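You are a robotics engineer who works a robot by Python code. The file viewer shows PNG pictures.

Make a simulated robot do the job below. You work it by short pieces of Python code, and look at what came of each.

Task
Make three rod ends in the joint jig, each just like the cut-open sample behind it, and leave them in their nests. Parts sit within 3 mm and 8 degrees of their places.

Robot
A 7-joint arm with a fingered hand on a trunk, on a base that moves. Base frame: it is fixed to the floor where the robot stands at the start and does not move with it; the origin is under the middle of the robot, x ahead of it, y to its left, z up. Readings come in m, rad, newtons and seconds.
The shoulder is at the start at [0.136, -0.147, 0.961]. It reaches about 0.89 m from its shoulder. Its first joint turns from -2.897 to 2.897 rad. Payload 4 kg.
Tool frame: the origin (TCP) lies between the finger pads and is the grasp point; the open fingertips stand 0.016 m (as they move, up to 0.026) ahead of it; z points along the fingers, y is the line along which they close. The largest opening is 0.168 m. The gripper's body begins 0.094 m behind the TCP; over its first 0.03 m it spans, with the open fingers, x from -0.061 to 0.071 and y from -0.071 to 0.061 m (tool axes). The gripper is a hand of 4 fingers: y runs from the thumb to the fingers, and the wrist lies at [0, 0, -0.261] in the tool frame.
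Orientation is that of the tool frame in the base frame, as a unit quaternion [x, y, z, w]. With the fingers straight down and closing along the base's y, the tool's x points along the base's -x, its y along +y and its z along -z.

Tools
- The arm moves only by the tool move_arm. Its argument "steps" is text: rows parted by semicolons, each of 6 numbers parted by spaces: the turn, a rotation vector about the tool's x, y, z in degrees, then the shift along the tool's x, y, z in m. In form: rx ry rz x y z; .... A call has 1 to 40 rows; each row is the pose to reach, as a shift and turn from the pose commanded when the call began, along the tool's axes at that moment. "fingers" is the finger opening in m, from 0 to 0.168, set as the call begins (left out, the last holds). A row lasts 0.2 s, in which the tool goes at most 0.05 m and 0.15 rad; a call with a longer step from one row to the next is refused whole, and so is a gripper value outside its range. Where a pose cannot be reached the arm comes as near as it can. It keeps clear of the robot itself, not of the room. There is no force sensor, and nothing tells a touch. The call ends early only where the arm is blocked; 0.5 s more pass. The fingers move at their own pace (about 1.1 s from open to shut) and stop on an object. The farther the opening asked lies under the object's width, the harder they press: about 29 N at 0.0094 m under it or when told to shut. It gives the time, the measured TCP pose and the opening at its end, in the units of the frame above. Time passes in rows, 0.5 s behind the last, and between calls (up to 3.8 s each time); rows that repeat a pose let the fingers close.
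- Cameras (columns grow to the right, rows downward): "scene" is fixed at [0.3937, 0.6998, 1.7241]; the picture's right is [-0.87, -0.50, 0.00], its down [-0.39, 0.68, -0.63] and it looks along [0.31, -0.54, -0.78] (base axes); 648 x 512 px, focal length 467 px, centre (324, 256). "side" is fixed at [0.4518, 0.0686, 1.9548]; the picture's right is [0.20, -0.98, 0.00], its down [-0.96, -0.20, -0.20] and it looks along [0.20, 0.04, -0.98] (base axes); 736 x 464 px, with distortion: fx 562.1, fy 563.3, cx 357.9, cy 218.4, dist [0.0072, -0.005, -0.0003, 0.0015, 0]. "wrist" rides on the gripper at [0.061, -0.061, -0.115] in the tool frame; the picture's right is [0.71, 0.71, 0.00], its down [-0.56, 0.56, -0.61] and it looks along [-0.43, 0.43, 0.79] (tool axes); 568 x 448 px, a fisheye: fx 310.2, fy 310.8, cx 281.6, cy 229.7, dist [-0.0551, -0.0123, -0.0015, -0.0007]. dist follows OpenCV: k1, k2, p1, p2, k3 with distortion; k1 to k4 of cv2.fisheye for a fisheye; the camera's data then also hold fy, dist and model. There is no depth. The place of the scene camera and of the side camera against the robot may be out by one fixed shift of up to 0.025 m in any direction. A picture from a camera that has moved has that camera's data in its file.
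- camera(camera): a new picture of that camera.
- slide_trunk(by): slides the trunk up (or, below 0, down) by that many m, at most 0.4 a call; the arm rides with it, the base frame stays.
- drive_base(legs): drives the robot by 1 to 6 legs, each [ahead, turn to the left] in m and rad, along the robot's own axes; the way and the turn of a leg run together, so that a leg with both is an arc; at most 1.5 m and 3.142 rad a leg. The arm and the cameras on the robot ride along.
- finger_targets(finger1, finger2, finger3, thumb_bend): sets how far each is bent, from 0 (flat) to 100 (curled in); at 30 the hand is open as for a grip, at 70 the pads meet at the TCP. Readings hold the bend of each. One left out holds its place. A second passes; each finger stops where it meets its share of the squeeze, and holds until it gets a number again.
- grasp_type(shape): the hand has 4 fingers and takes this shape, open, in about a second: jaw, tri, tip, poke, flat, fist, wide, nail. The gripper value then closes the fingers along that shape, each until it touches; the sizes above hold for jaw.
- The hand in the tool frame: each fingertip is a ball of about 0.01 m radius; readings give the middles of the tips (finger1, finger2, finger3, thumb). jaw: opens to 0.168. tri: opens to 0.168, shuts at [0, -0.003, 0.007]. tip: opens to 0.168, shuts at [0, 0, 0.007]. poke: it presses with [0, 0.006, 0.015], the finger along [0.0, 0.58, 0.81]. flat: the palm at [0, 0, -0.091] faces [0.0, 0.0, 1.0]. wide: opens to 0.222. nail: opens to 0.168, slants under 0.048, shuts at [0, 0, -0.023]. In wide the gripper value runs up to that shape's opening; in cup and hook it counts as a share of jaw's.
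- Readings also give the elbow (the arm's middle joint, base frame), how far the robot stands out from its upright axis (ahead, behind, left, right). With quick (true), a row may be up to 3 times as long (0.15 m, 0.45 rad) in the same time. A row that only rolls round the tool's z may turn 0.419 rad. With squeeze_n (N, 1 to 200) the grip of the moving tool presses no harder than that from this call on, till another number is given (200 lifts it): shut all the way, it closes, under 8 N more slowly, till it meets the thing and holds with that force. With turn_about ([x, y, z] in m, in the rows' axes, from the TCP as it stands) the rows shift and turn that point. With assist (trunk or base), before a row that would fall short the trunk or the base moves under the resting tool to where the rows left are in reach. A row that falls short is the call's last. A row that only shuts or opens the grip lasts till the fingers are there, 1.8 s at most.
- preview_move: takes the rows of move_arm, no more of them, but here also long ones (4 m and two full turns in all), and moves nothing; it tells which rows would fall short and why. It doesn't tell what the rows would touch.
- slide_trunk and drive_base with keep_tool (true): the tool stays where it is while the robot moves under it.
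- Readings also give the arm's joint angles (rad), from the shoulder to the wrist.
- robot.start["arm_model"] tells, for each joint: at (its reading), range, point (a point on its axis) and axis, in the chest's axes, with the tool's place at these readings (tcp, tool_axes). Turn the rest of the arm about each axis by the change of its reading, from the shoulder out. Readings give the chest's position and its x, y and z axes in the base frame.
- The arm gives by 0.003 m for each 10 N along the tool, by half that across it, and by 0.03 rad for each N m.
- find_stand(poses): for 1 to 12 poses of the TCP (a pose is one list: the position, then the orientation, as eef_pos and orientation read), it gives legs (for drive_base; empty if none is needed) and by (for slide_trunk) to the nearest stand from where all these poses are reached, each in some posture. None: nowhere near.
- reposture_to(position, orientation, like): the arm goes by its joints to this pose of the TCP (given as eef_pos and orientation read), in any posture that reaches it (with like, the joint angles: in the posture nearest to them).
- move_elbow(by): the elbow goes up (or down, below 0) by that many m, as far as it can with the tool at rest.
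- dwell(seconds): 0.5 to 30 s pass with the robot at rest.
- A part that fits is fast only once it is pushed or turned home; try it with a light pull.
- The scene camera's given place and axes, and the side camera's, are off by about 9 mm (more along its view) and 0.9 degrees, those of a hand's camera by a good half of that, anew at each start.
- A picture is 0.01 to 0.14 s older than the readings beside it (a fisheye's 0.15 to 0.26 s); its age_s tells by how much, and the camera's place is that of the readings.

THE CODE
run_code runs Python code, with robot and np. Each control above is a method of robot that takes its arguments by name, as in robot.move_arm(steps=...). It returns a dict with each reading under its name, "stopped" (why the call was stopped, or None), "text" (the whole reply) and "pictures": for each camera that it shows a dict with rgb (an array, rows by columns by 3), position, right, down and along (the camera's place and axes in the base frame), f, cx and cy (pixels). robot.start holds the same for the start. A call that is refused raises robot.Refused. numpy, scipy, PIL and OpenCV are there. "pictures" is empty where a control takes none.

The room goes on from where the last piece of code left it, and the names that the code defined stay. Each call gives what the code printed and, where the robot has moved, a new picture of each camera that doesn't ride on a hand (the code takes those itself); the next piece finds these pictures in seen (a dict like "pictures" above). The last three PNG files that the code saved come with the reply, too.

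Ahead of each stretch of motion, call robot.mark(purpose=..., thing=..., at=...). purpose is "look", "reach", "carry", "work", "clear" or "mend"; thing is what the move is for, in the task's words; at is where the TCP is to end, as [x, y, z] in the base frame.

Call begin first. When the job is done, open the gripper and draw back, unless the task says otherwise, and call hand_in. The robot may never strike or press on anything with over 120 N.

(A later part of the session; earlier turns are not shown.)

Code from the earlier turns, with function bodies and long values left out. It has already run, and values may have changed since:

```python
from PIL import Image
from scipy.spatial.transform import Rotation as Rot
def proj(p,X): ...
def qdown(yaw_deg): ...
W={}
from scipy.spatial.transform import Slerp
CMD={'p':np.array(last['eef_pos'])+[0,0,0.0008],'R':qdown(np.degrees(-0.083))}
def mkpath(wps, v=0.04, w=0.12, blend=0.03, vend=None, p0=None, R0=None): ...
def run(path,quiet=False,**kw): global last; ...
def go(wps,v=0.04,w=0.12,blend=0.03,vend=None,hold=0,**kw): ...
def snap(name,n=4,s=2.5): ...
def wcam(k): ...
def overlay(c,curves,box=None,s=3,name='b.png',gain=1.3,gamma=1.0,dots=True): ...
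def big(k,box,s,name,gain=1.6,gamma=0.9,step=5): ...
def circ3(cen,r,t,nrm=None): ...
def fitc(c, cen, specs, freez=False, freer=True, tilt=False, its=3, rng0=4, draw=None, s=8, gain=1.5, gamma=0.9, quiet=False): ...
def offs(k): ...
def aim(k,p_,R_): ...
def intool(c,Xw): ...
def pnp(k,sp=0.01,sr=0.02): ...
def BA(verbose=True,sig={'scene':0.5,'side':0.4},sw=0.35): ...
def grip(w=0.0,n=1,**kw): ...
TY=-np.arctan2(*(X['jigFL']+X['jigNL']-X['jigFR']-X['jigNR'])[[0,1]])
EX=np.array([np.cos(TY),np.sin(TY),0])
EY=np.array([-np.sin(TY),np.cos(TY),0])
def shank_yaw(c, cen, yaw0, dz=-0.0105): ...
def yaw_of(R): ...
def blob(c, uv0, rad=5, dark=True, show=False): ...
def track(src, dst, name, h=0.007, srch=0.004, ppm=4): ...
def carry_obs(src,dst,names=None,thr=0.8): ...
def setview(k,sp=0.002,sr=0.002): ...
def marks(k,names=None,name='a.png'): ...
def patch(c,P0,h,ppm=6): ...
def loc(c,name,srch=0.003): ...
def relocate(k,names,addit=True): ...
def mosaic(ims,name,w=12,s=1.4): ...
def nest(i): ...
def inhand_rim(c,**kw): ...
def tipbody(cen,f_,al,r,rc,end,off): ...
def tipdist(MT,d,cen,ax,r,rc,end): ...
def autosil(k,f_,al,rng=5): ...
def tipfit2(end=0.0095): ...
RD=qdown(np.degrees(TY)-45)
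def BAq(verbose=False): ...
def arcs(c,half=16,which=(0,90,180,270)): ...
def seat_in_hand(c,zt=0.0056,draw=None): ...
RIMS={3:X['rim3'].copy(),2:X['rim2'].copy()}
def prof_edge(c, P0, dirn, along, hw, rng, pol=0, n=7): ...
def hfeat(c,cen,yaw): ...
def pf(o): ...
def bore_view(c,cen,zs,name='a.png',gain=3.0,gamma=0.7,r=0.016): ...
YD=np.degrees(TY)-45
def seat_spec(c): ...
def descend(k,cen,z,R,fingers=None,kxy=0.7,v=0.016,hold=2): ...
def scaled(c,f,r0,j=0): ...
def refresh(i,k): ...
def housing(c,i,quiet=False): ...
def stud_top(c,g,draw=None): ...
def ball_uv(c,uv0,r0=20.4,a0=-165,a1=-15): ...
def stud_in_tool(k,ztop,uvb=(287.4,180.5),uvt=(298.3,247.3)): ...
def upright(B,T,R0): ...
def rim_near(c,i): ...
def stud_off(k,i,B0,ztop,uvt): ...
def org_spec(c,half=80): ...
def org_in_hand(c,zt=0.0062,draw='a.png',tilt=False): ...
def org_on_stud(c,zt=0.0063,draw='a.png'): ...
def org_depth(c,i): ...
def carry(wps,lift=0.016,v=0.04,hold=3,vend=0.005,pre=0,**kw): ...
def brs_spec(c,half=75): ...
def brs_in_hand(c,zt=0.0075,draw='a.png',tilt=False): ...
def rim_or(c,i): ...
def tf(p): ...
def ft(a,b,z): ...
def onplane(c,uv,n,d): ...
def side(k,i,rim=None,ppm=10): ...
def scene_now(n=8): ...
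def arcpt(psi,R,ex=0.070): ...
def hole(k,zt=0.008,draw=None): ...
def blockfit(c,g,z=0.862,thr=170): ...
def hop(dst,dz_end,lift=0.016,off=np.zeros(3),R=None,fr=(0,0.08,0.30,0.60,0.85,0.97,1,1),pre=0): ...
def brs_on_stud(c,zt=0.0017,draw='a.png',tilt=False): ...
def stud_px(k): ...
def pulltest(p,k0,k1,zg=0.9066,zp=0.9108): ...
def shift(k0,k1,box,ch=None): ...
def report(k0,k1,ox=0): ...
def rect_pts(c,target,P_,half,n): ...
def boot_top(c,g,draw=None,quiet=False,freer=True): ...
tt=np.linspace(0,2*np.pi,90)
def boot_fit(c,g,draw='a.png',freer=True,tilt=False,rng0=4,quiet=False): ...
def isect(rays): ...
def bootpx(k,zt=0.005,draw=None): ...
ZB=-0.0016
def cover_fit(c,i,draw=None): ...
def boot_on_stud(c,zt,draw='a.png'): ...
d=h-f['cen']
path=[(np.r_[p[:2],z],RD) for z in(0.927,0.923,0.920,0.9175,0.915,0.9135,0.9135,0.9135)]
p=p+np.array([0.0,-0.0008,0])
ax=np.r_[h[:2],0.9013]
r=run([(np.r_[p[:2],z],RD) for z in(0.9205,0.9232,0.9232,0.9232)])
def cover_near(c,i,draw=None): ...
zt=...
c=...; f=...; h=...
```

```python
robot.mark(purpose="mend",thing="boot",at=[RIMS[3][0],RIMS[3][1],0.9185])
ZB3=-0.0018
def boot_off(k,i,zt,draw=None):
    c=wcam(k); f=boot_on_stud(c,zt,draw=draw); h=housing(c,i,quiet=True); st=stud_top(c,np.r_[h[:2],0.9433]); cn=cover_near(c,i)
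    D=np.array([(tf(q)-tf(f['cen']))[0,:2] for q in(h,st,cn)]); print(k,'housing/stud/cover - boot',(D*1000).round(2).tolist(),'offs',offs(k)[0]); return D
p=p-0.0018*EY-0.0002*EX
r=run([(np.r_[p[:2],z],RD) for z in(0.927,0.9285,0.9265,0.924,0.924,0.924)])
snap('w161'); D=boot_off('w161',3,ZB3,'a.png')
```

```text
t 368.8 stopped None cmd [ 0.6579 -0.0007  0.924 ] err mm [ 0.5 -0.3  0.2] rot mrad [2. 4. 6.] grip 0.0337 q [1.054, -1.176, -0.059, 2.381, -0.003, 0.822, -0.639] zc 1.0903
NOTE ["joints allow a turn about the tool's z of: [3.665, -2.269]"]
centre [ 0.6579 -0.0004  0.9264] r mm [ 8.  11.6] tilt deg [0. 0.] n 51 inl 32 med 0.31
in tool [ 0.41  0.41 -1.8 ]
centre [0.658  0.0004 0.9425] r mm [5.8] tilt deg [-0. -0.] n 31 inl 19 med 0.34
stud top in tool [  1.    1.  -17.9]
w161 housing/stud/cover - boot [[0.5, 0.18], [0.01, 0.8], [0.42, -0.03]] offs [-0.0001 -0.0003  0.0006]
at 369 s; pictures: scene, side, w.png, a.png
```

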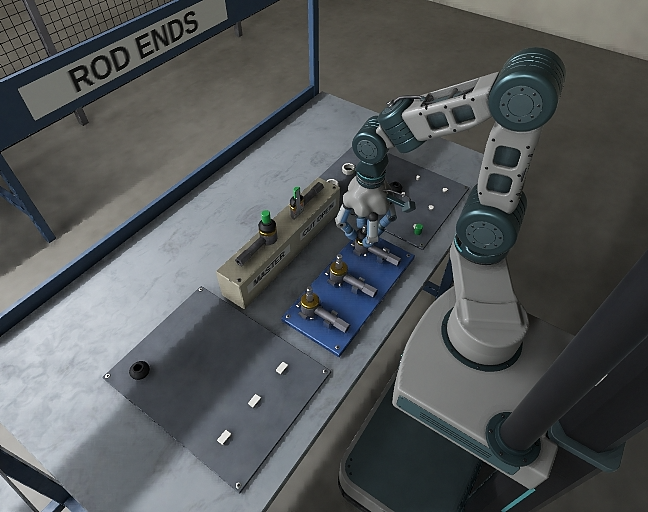

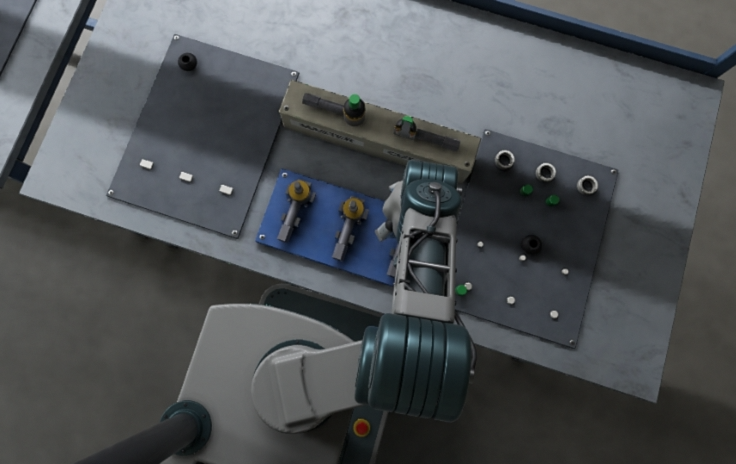

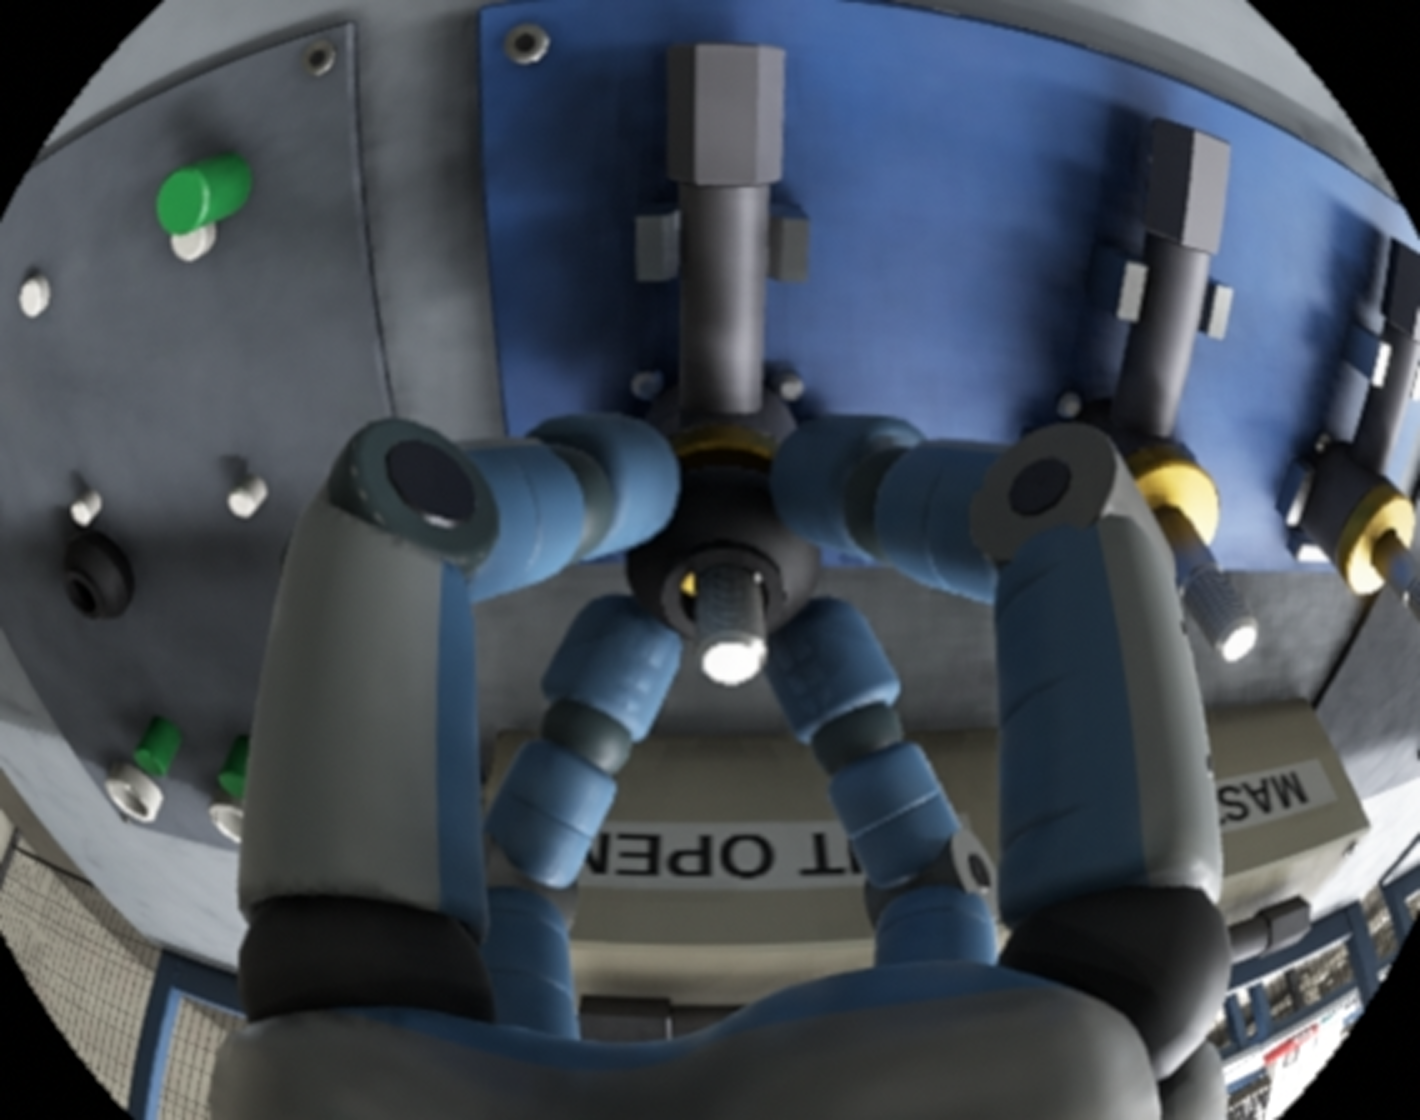

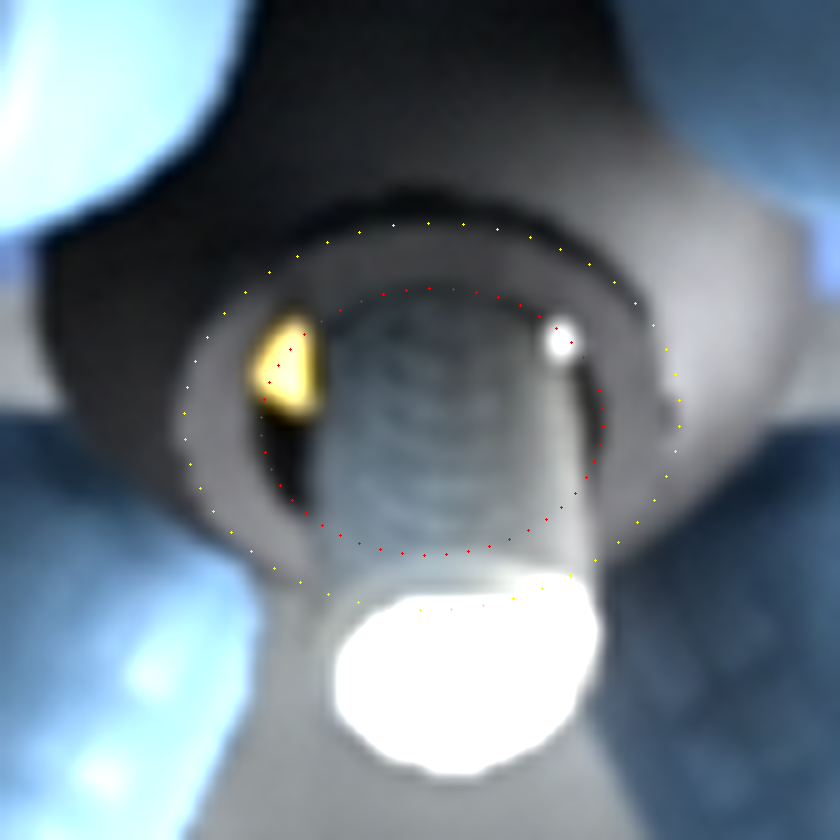

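```python
robot.mark(purpose="work",thing="boot",at=[RIMS[3][0],RIMS[3][1],0.9185])
p=p+0.0002*EX+0.0002*EY
r=run([(np.r_[p[:2],z],RD) for z in(0.921,0.9185,0.9165,0.9155)]); print(r['fingertips'])
snap('w162'); D=boot_off('w162',3,wcam('w162')['tool'][0][2]-0.9208,None)
r=run([(np.r_[p[:2],z],RD) for z in(0.9145,0.912,0.9095,0.908,0.908,0.908)],fingers=0.0,squeeze_n=25); print(r['fingertips'])
snap('w163'); D=boot_off('w163',3,wcam('w163')['tool'][0][2]-0.9208,'a.png')
Image.fromarray(np.hstack([big(k,(245,140,335,300),6,None,gain=2.5,gamma=0.7,step=10) for k in('w161','w162','w163')])).save('b.png')
```

```text
t 369.8 stopped None cmd [ 0.6581 -0.0005  0.9155] err mm [0.7 0.9 1.4] rot mrad [1. 2. 6.] grip 0.0337 q [1.051, -1.173, -0.038, 2.388, -0.003, 0.794, -0.639] zc 1.0905
NOTE ["joints allow a turn about the tool's z of: [3.665, -2.269]"]
[[0.027, 0.0003, 0.0065], [-0.0002, 0.027, 0.0055], [-0.0262, -0.0001, 0.0064], [0.0002, -0.0268, 0.0073]]
centre [0.6582 0.0012 0.9208] r mm [ 8.  11.6] tilt deg [0. 0.] n 49 inl 35 med 0.30
in tool [ 0.91 -0.11 -3.3 ]
centre [0.6574 0.0011 0.9425] r mm [5.8] tilt deg [ 0. -0.] n 27 inl 19 med 0.21
stud top in tool [  1.5  -0.8 -25. ]
w162 housing/stud/cover - boot [[0.66, -0.26], [-0.82, -0.14], [-0.16, -0.44]] offs [0.0007 0.001  0.002 ]
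t 371.0 stopped None cmd [ 0.6581 -0.0005  0.908 ] err mm [0.5 0.5 9.4] rot mrad [ 5. -4.  4.] grip 0.0359 q [1.049, -1.173, -0.035, 2.393, -0.003, 0.78, -0.635] zc 1.0908
NOTE ["joints allow a turn about the tool's z of: [3.665, -2.269]"]
[[0.0245, -0.0005, 0.0053], [0.0001, 0.0249, 0.0056], [-0.0245, -0.0009, 0.0056], [0.0002, -0.0254, 0.0046]]
centre [0.6582 0.0002 0.9208] r mm [ 8.  11.6] tilt deg [-0.  0.] n 54 inl 28 med 0.38
in tool [ 0.17  0.38 -4.5 ]
centre [0.6578 0.0006 0.9425] r mm [5.8] tilt deg [-0. -0.] n 27 inl 22 med 0.20
stud top in tool [  0.7   0.5 -26.2]
w163 housing/stud/cover - boot [[-0.12, -0.13], [-0.44, 0.38], [-0.35, -0.6]] offs [-0.0001  0.0003  0.0083]
at 371 s; pictures: scene, side, w.png, a.png, b.png
```

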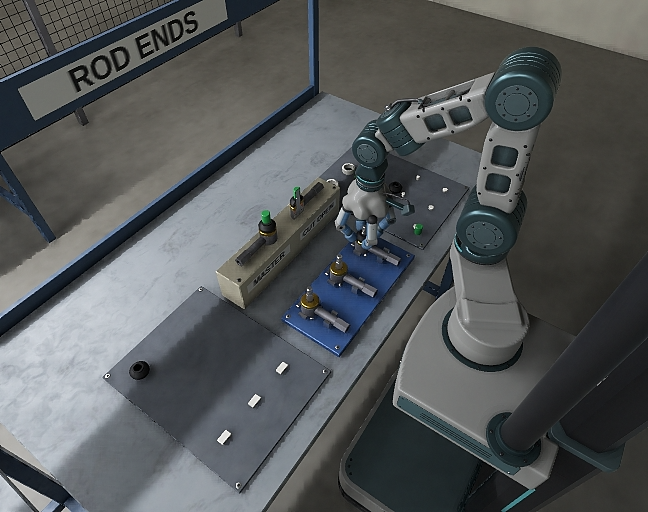

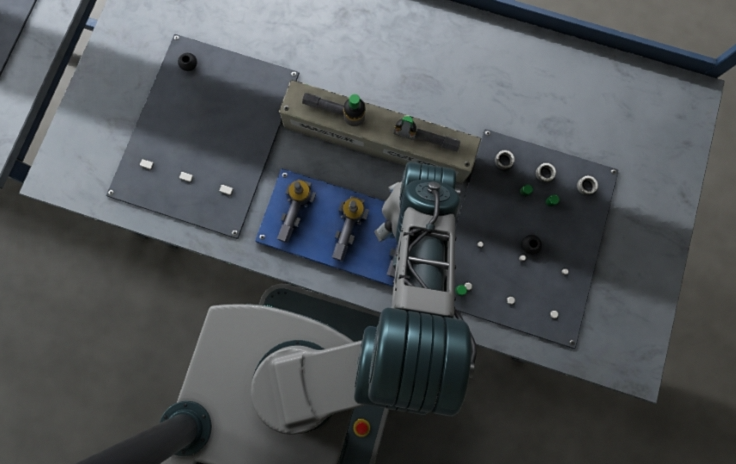

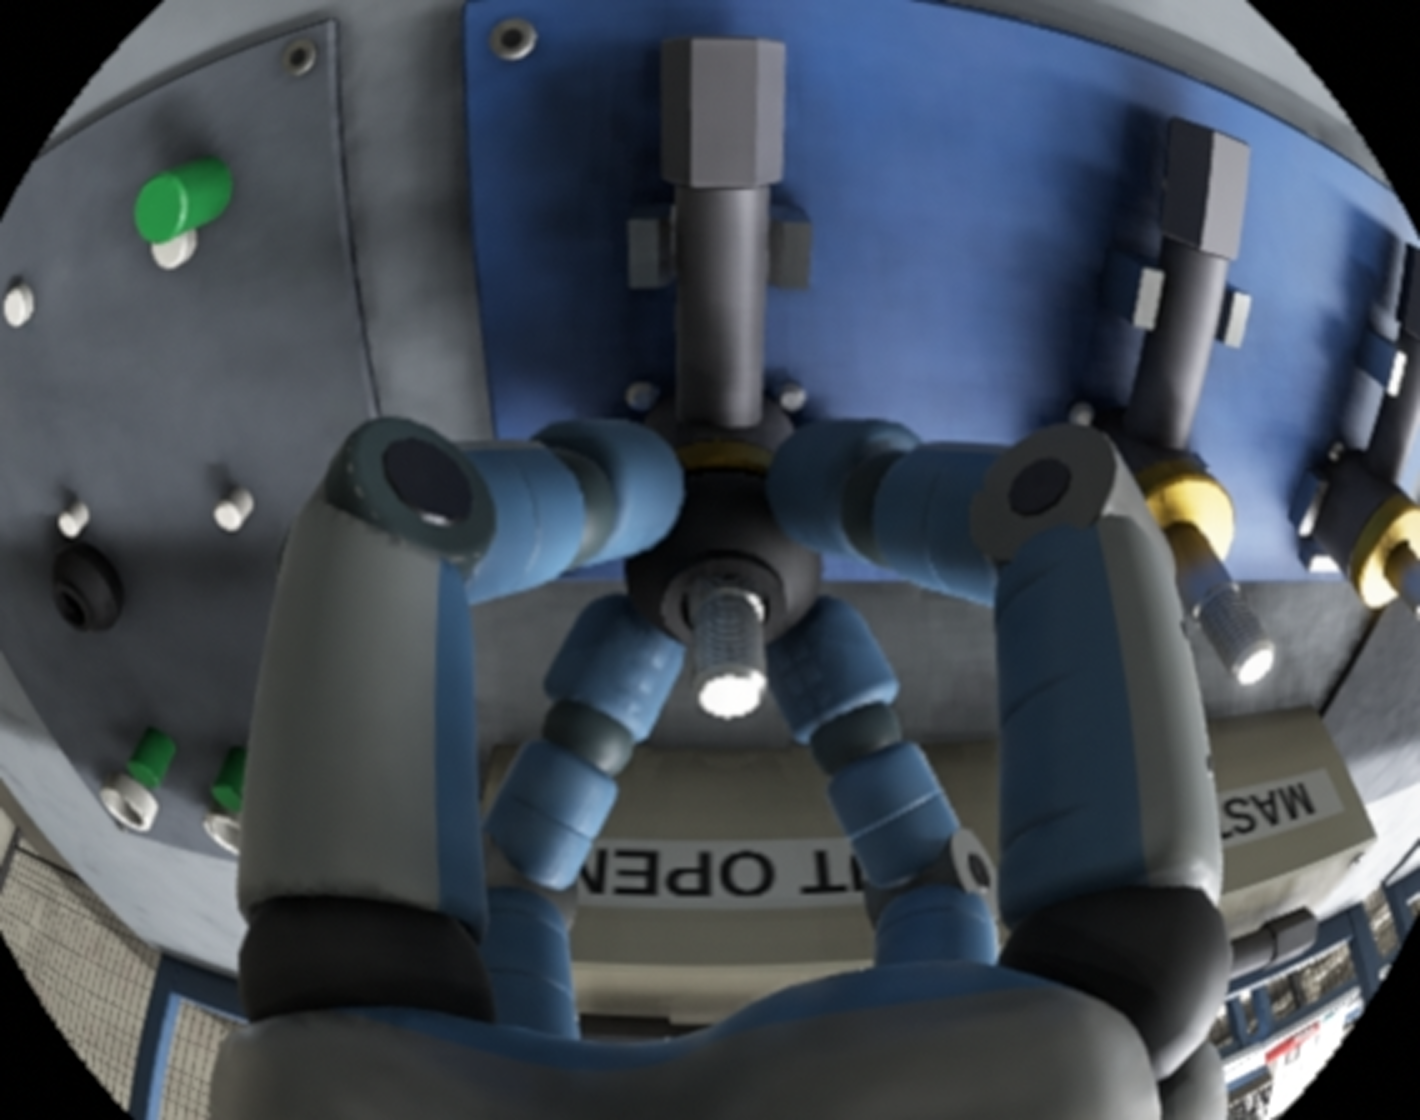

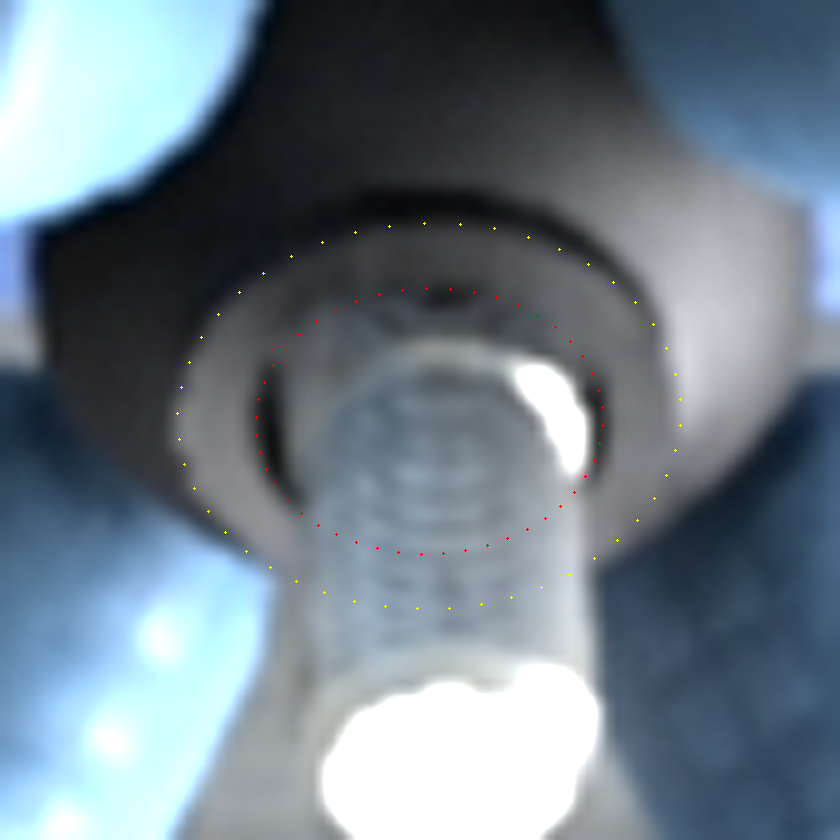

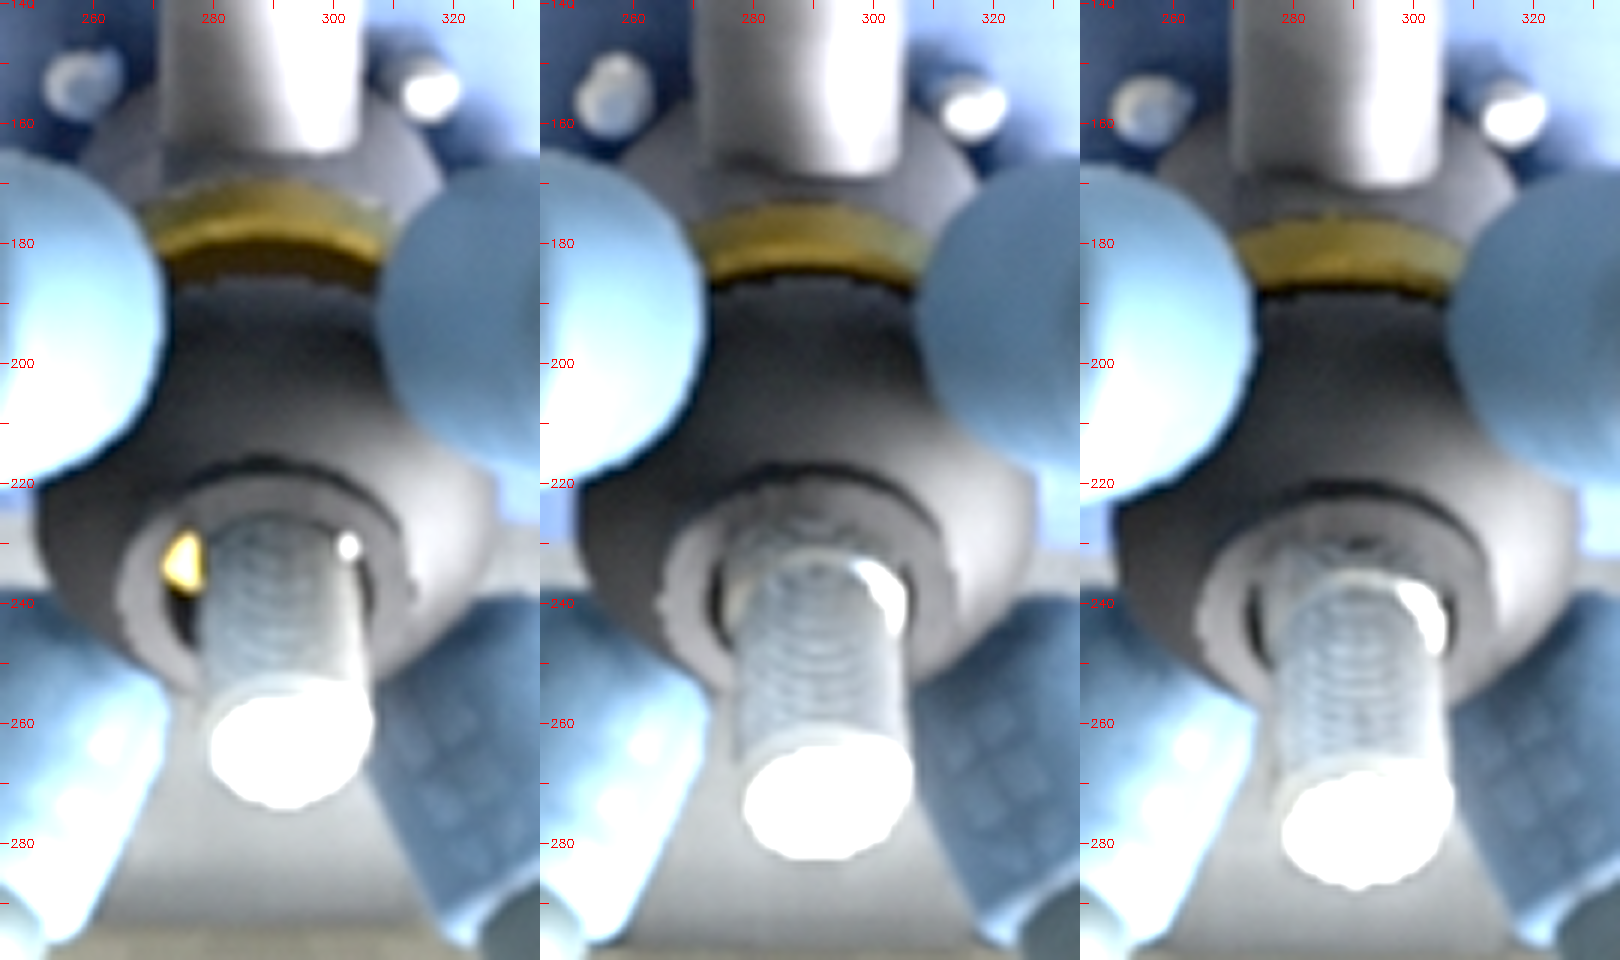

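```python
r=run([(np.r_[p[:2],z],RD) for z in(0.910,0.9135,0.9165,0.919,0.9215,0.9215,0.9215)],fingers=0.0,squeeze_n=8); print(r['fingertips'])
snap('w164')
Image.fromarray(np.hstack([big(k,(245,140,335,300),6,None,gain=2.5,gamma=0.7,step=10) for k in('w162','w163','w164')])).save('b.png')
```

```text
t 372.5 stopped None cmd [ 0.6581 -0.0005  0.9215] err mm [-0.  -1.5  0.9] rot mrad [1. 2. 4.] grip 0.0348 q [1.051, -1.171, -0.054, 2.388, -0.003, 0.81, -0.641] zc 1.0898
NOTE ["joints allow a turn about the tool's z of: [3.665, -2.269]"]
[[0.0258, 0.0003, 0.0066], [0.0001, 0.0255, 0.0068], [-0.0254, 0.0005, 0.0053], [0.0, -0.0248, 0.0061]]
at 373 s; pictures: scene, side, w.png, b.png
```

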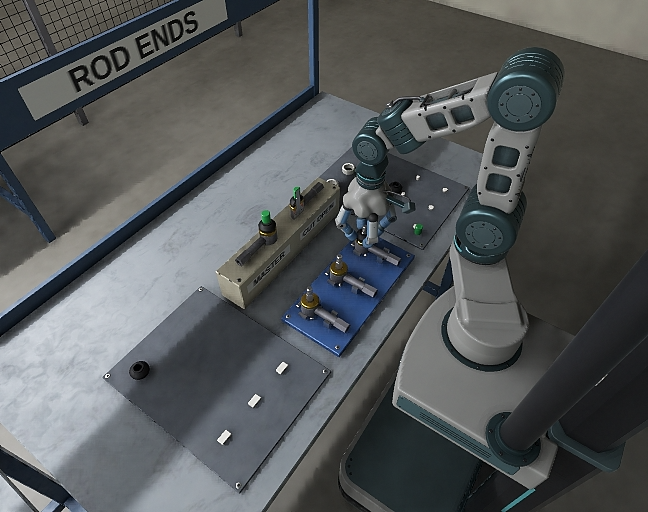

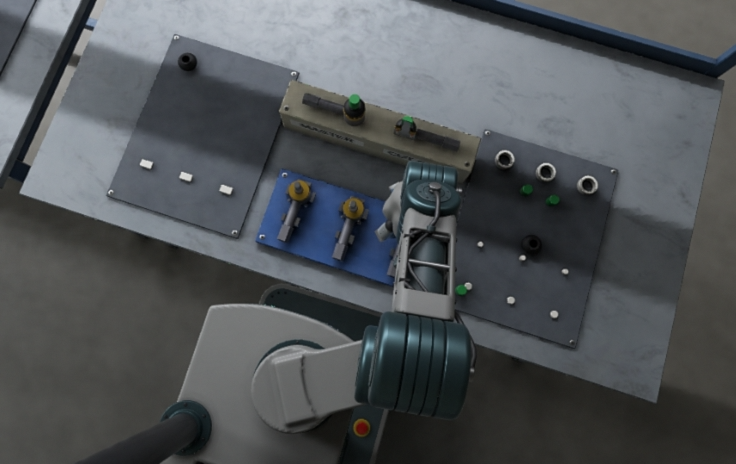

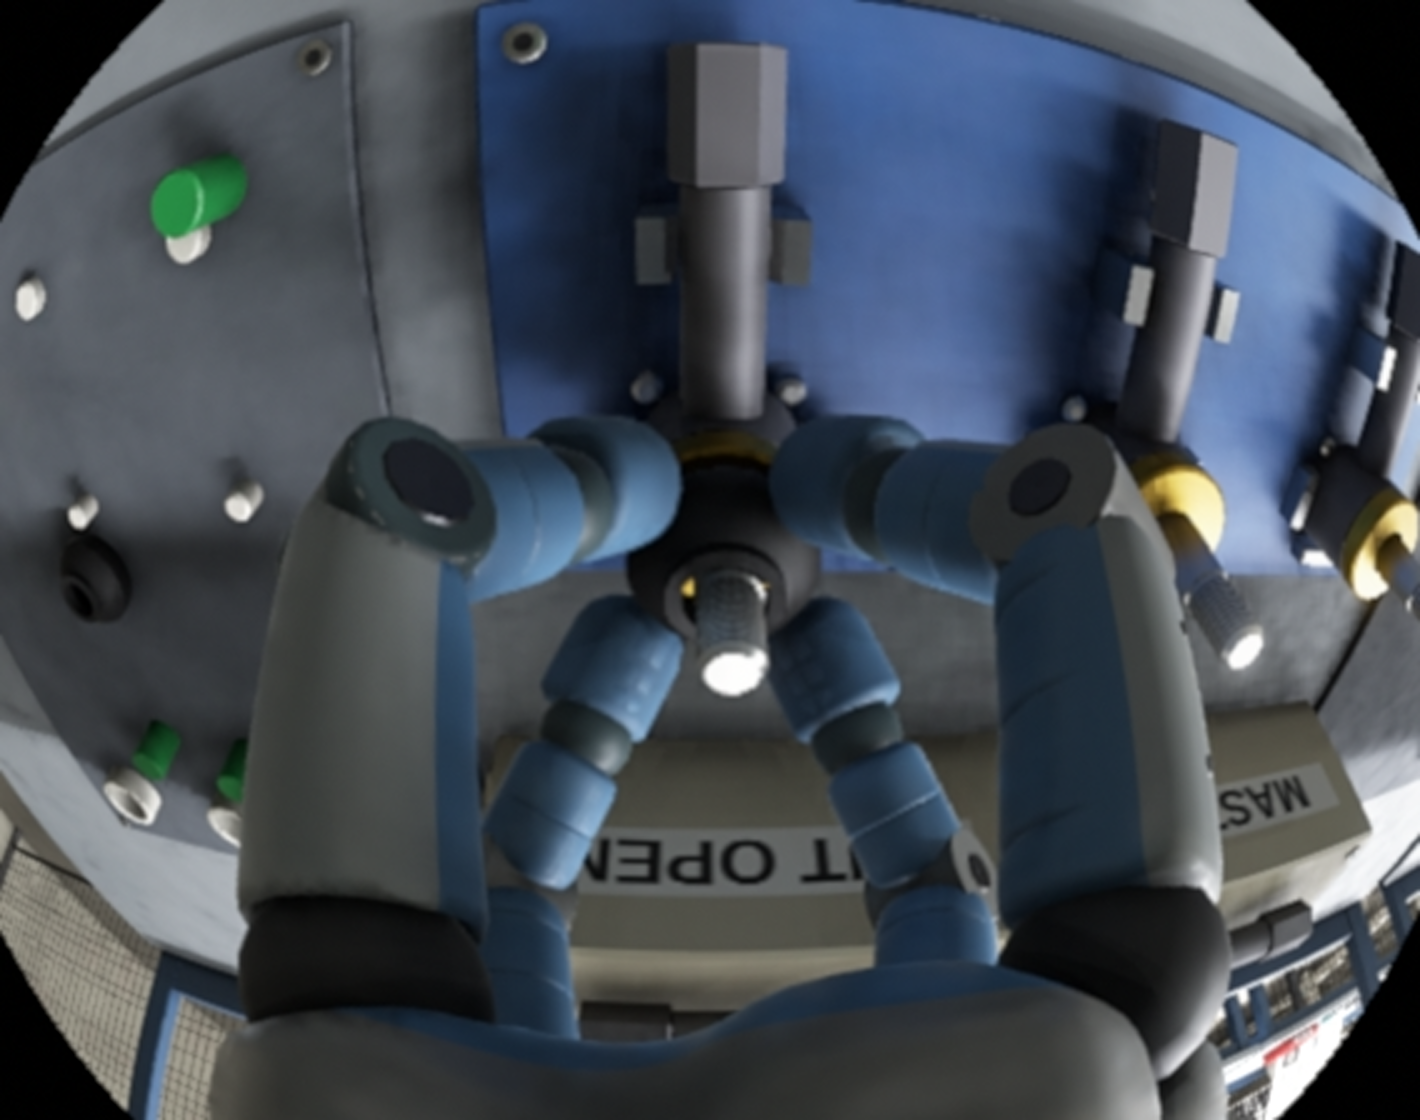

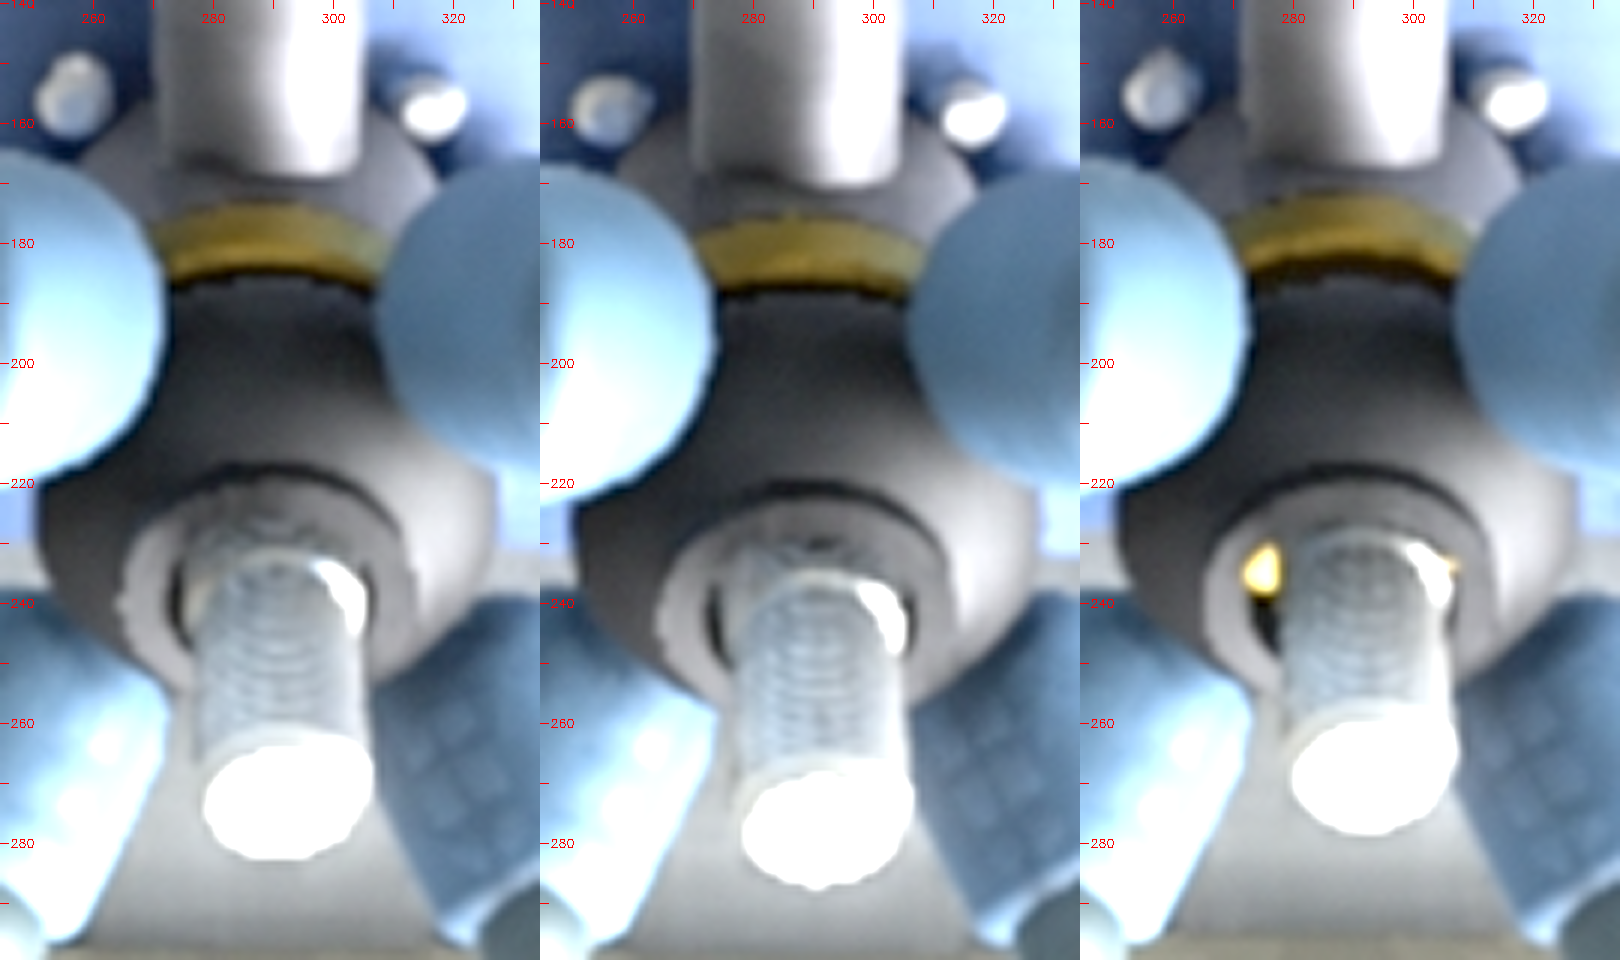

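```python
p=p+0.0002*EY
r=run([(np.r_[p[:2],z],RD) for z in(0.919,0.9168,0.916)])
robot.mark(purpose="clear",thing="boot",at=[p[0],p[1],0.968])
path=[(CMD['p'],RD)]*2+mkpath([(np.r_[p[:2],0.968],RD)],v=0.025,vend=0.02)
run(path,fingers=0.050,squeeze_n=6)
snap('w165'); c=wcam('w165'); D=boot_off('w165',3,c['tool'][0][2]-0.9208,None)
b2=np.array([0.6770,-0.2440,0.875]); pg=np.array([0.6475,-0.2303])-b2[:2]; ang=np.degrees(np.arctan2(pg[1],pg[0])-TY); print('peg angle',ang,np.linalg.norm(pg))
dl=((ang+45)%90)-45; print(dl); Rb=qdown(YD+dl)
robot.mark(purpose="reach",thing="boot",at=[b2[0],b2[1],0.8735])
go([([0.660,-0.07,0.970],Slerp([0,1],Rot.concatenate([RD,Rb]))(0.3)),(np.r_[b2[:2],0.928],Rb),(np.r_[b2[:2],0.906],Rb)],v=0.042,vend=0.005,hold=2)
snap('w166'); c=wcam('w166'); f=boot_fit(c,b2); print(offs('w166')[0])
```

```text
t 373.3 stopped None cmd [ 0.6582 -0.0003  0.916 ] err mm [0.2 0.2 1.5] rot mrad [ 2. -1.  4.] grip 0.035 q [1.051, -1.168, -0.044, 2.393, -0.003, 0.792, -0.642] zc 1.09
NOTE ["joints allow a turn about the tool's z of: [3.665, -2.269]"]
t 375.7 stopped None cmd [ 0.6582 -0.0003  0.968 ] err mm [-0.7  2.3  0.2] rot mrad [1. 2. 4.] grip 0.0505 q [1.105, -1.246, -0.126, 2.274, -0.003, 0.995, -0.618] zc 1.0896
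NOTE ["joints allow a turn about the tool's z of: [4.363, -2.269]"]
centre [ 0.658  -0.0008  0.9208] r mm [ 8.  11.6] tilt deg [0. 0.] n 46 inl 32 med 0.27
in tool [-2.23 -1.32 47.59]
centre [0.6584 0.0005 0.9425] r mm [5.8] tilt deg [-0. -0.] n 34 inl 31 med 0.15
stud top in tool [-1.4 -0.2 25.9]
w165 housing/stud/cover - boot [[0.3, 0.78], [0.3, 1.37], [2.55, 0.25]] offs [-0.0005  0.0019  0.0004]
peg angle 161.25646976735135 0.03252598960831176
-18.743530232648652
t 378.6 stopped None cmd [ 0.677 -0.244  0.906] err mm [ 0.4 -1.7 -0.7] rot mrad [6. 1. 2.] grip 0.0505 q [1.271, -0.723, 0.396, 1.854, -0.007, 0.894, -0.977] zc 1.0896
NOTE ["joints allow a turn about the tool's z of: [4.189, -2.094]"]
centre [ 0.6769 -0.2444  0.875 ] r mm [ 8.01 11.47] tilt deg [ 0. -0.] n 60 inl 54 med 0.11
[ 0.0004 -0.0016 -0.0001]
at 379 s; pictures: scene, side, w.png, a.png
```

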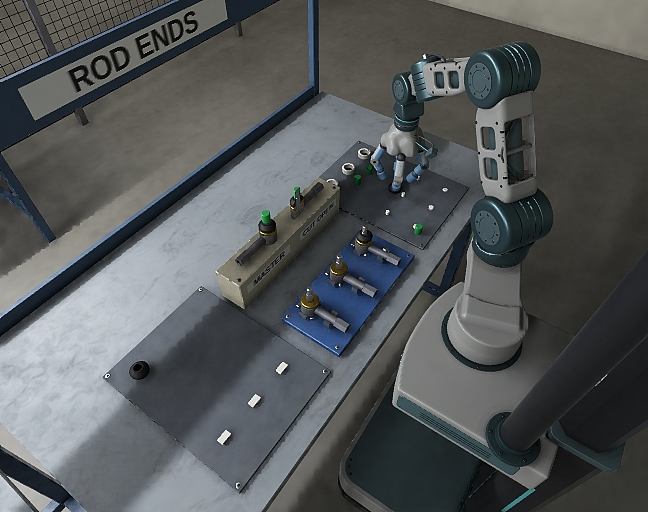

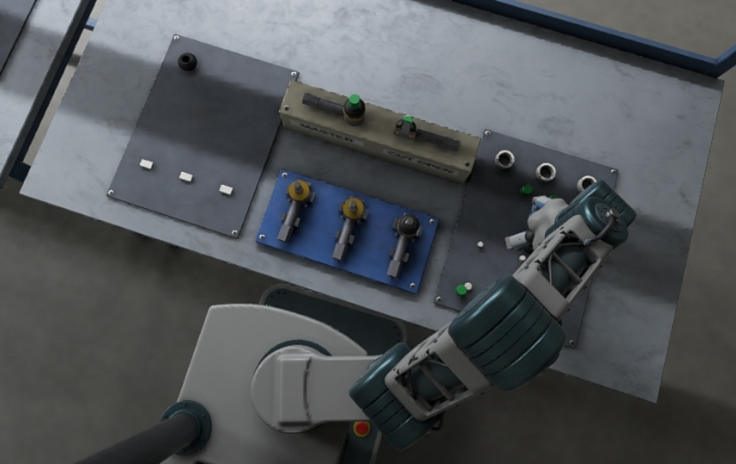

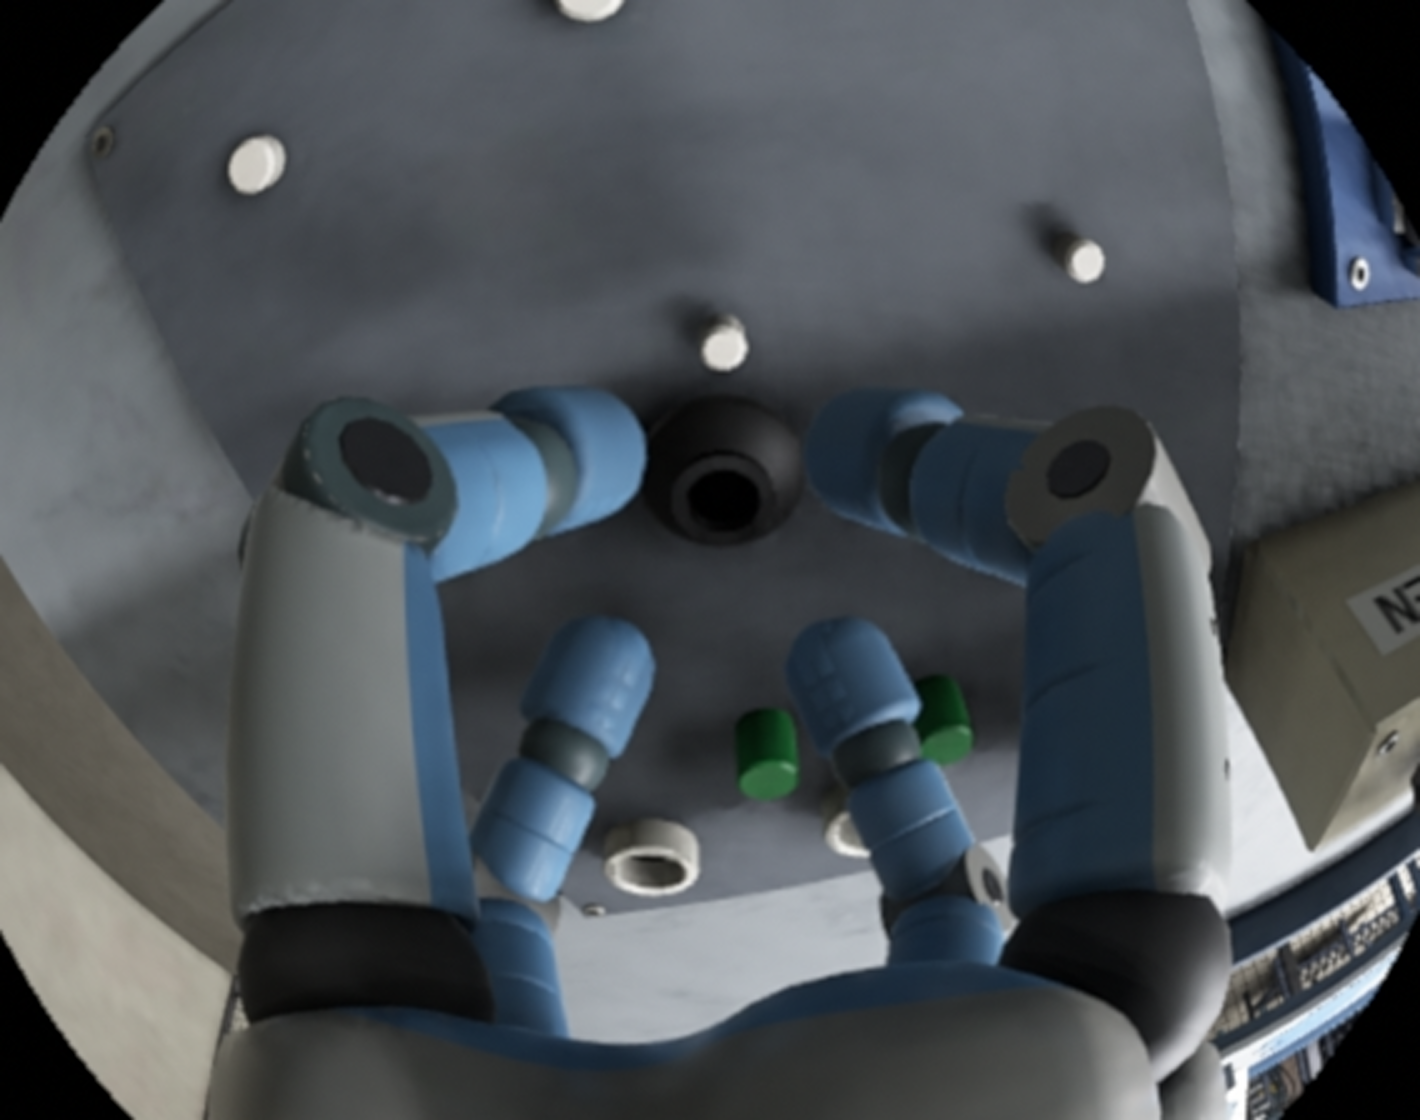

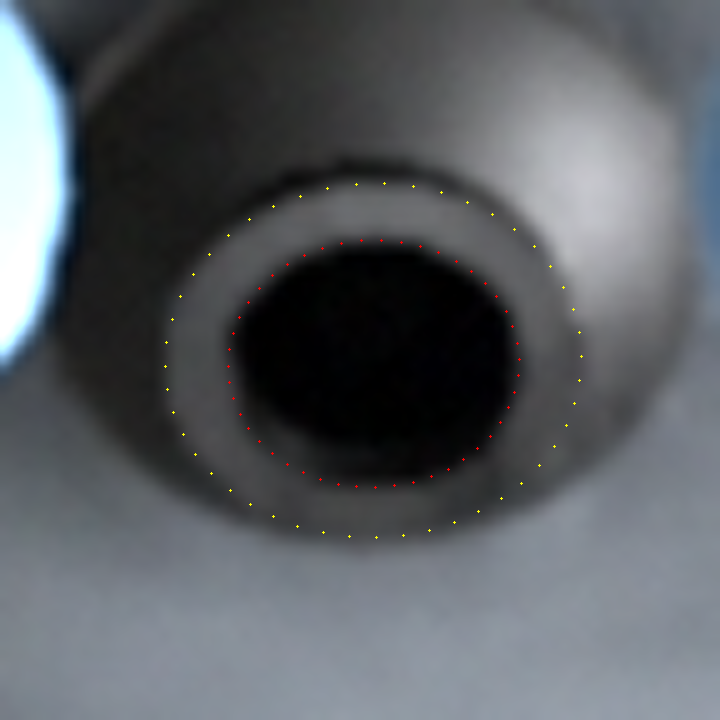

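```python
b2=f['cen'].copy()
descend('w166',b2,0.8722,Rb,hold=2)
snap('w167'); zt=wcam('w167')['tool'][0][2]-0.875; f=bootpx('w167',zt); it=intool(wcam('w167'),f['cen'])
if np.abs(it[:2]).max()<0.0022 and zt<-0.0008:
    r=grip(0,n=3,squeeze_n=6); snap('w168'); f=bootpx('w168',ZB,draw='a.png')
```

```text
t 380.5 stopped None cmd [ 0.6765 -0.2432  0.8722] err mm [0.6 0.1 1.2] rot mrad [ 4. -1.  2.] grip 0.0512 q [1.304, -0.771, 0.469, 1.871, -0.005, 0.803, -0.962] zc 1.0893
NOTE ["joints allow a turn about the tool's z of: [4.189, -2.094]"]
w167 t 380.5 z 0.8733 px [285.74 240.11] in tool [-1.39 -0.44 -1.69] r [8.09] tips [ 34.1  33.8 -33.6 -35.2] 0.0512
t 381.7 stopped None cmd [ 0.6765 -0.2432  0.8722] err mm [1.  0.2 1.7] rot mrad [ 3. -2.  2.] grip 0.035 q [1.304, -0.771, 0.468, 1.871, -0.007, 0.803, -0.962] zc 1.0893
NOTE ["joints allow a turn about the tool's z of: [4.189, -2.094]"]
tips [[0.0272, 0.0, 0.0069], [0.0006, 0.0271, 0.0069], [-0.0269, 0.0, 0.0064], [0.0, -0.0268, 0.0081]] [62.0, 62.0, 62.0, 61.0]
w168 t 381.7 z 0.8738 px [288.12 238.72] in tool [-0.06 -0.2  -1.6 ] r [8.09] tips [ 27.2  27.1 -26.9 -26.8] 0.035
at 382 s; pictures: scene, side, w.png, a.png
```

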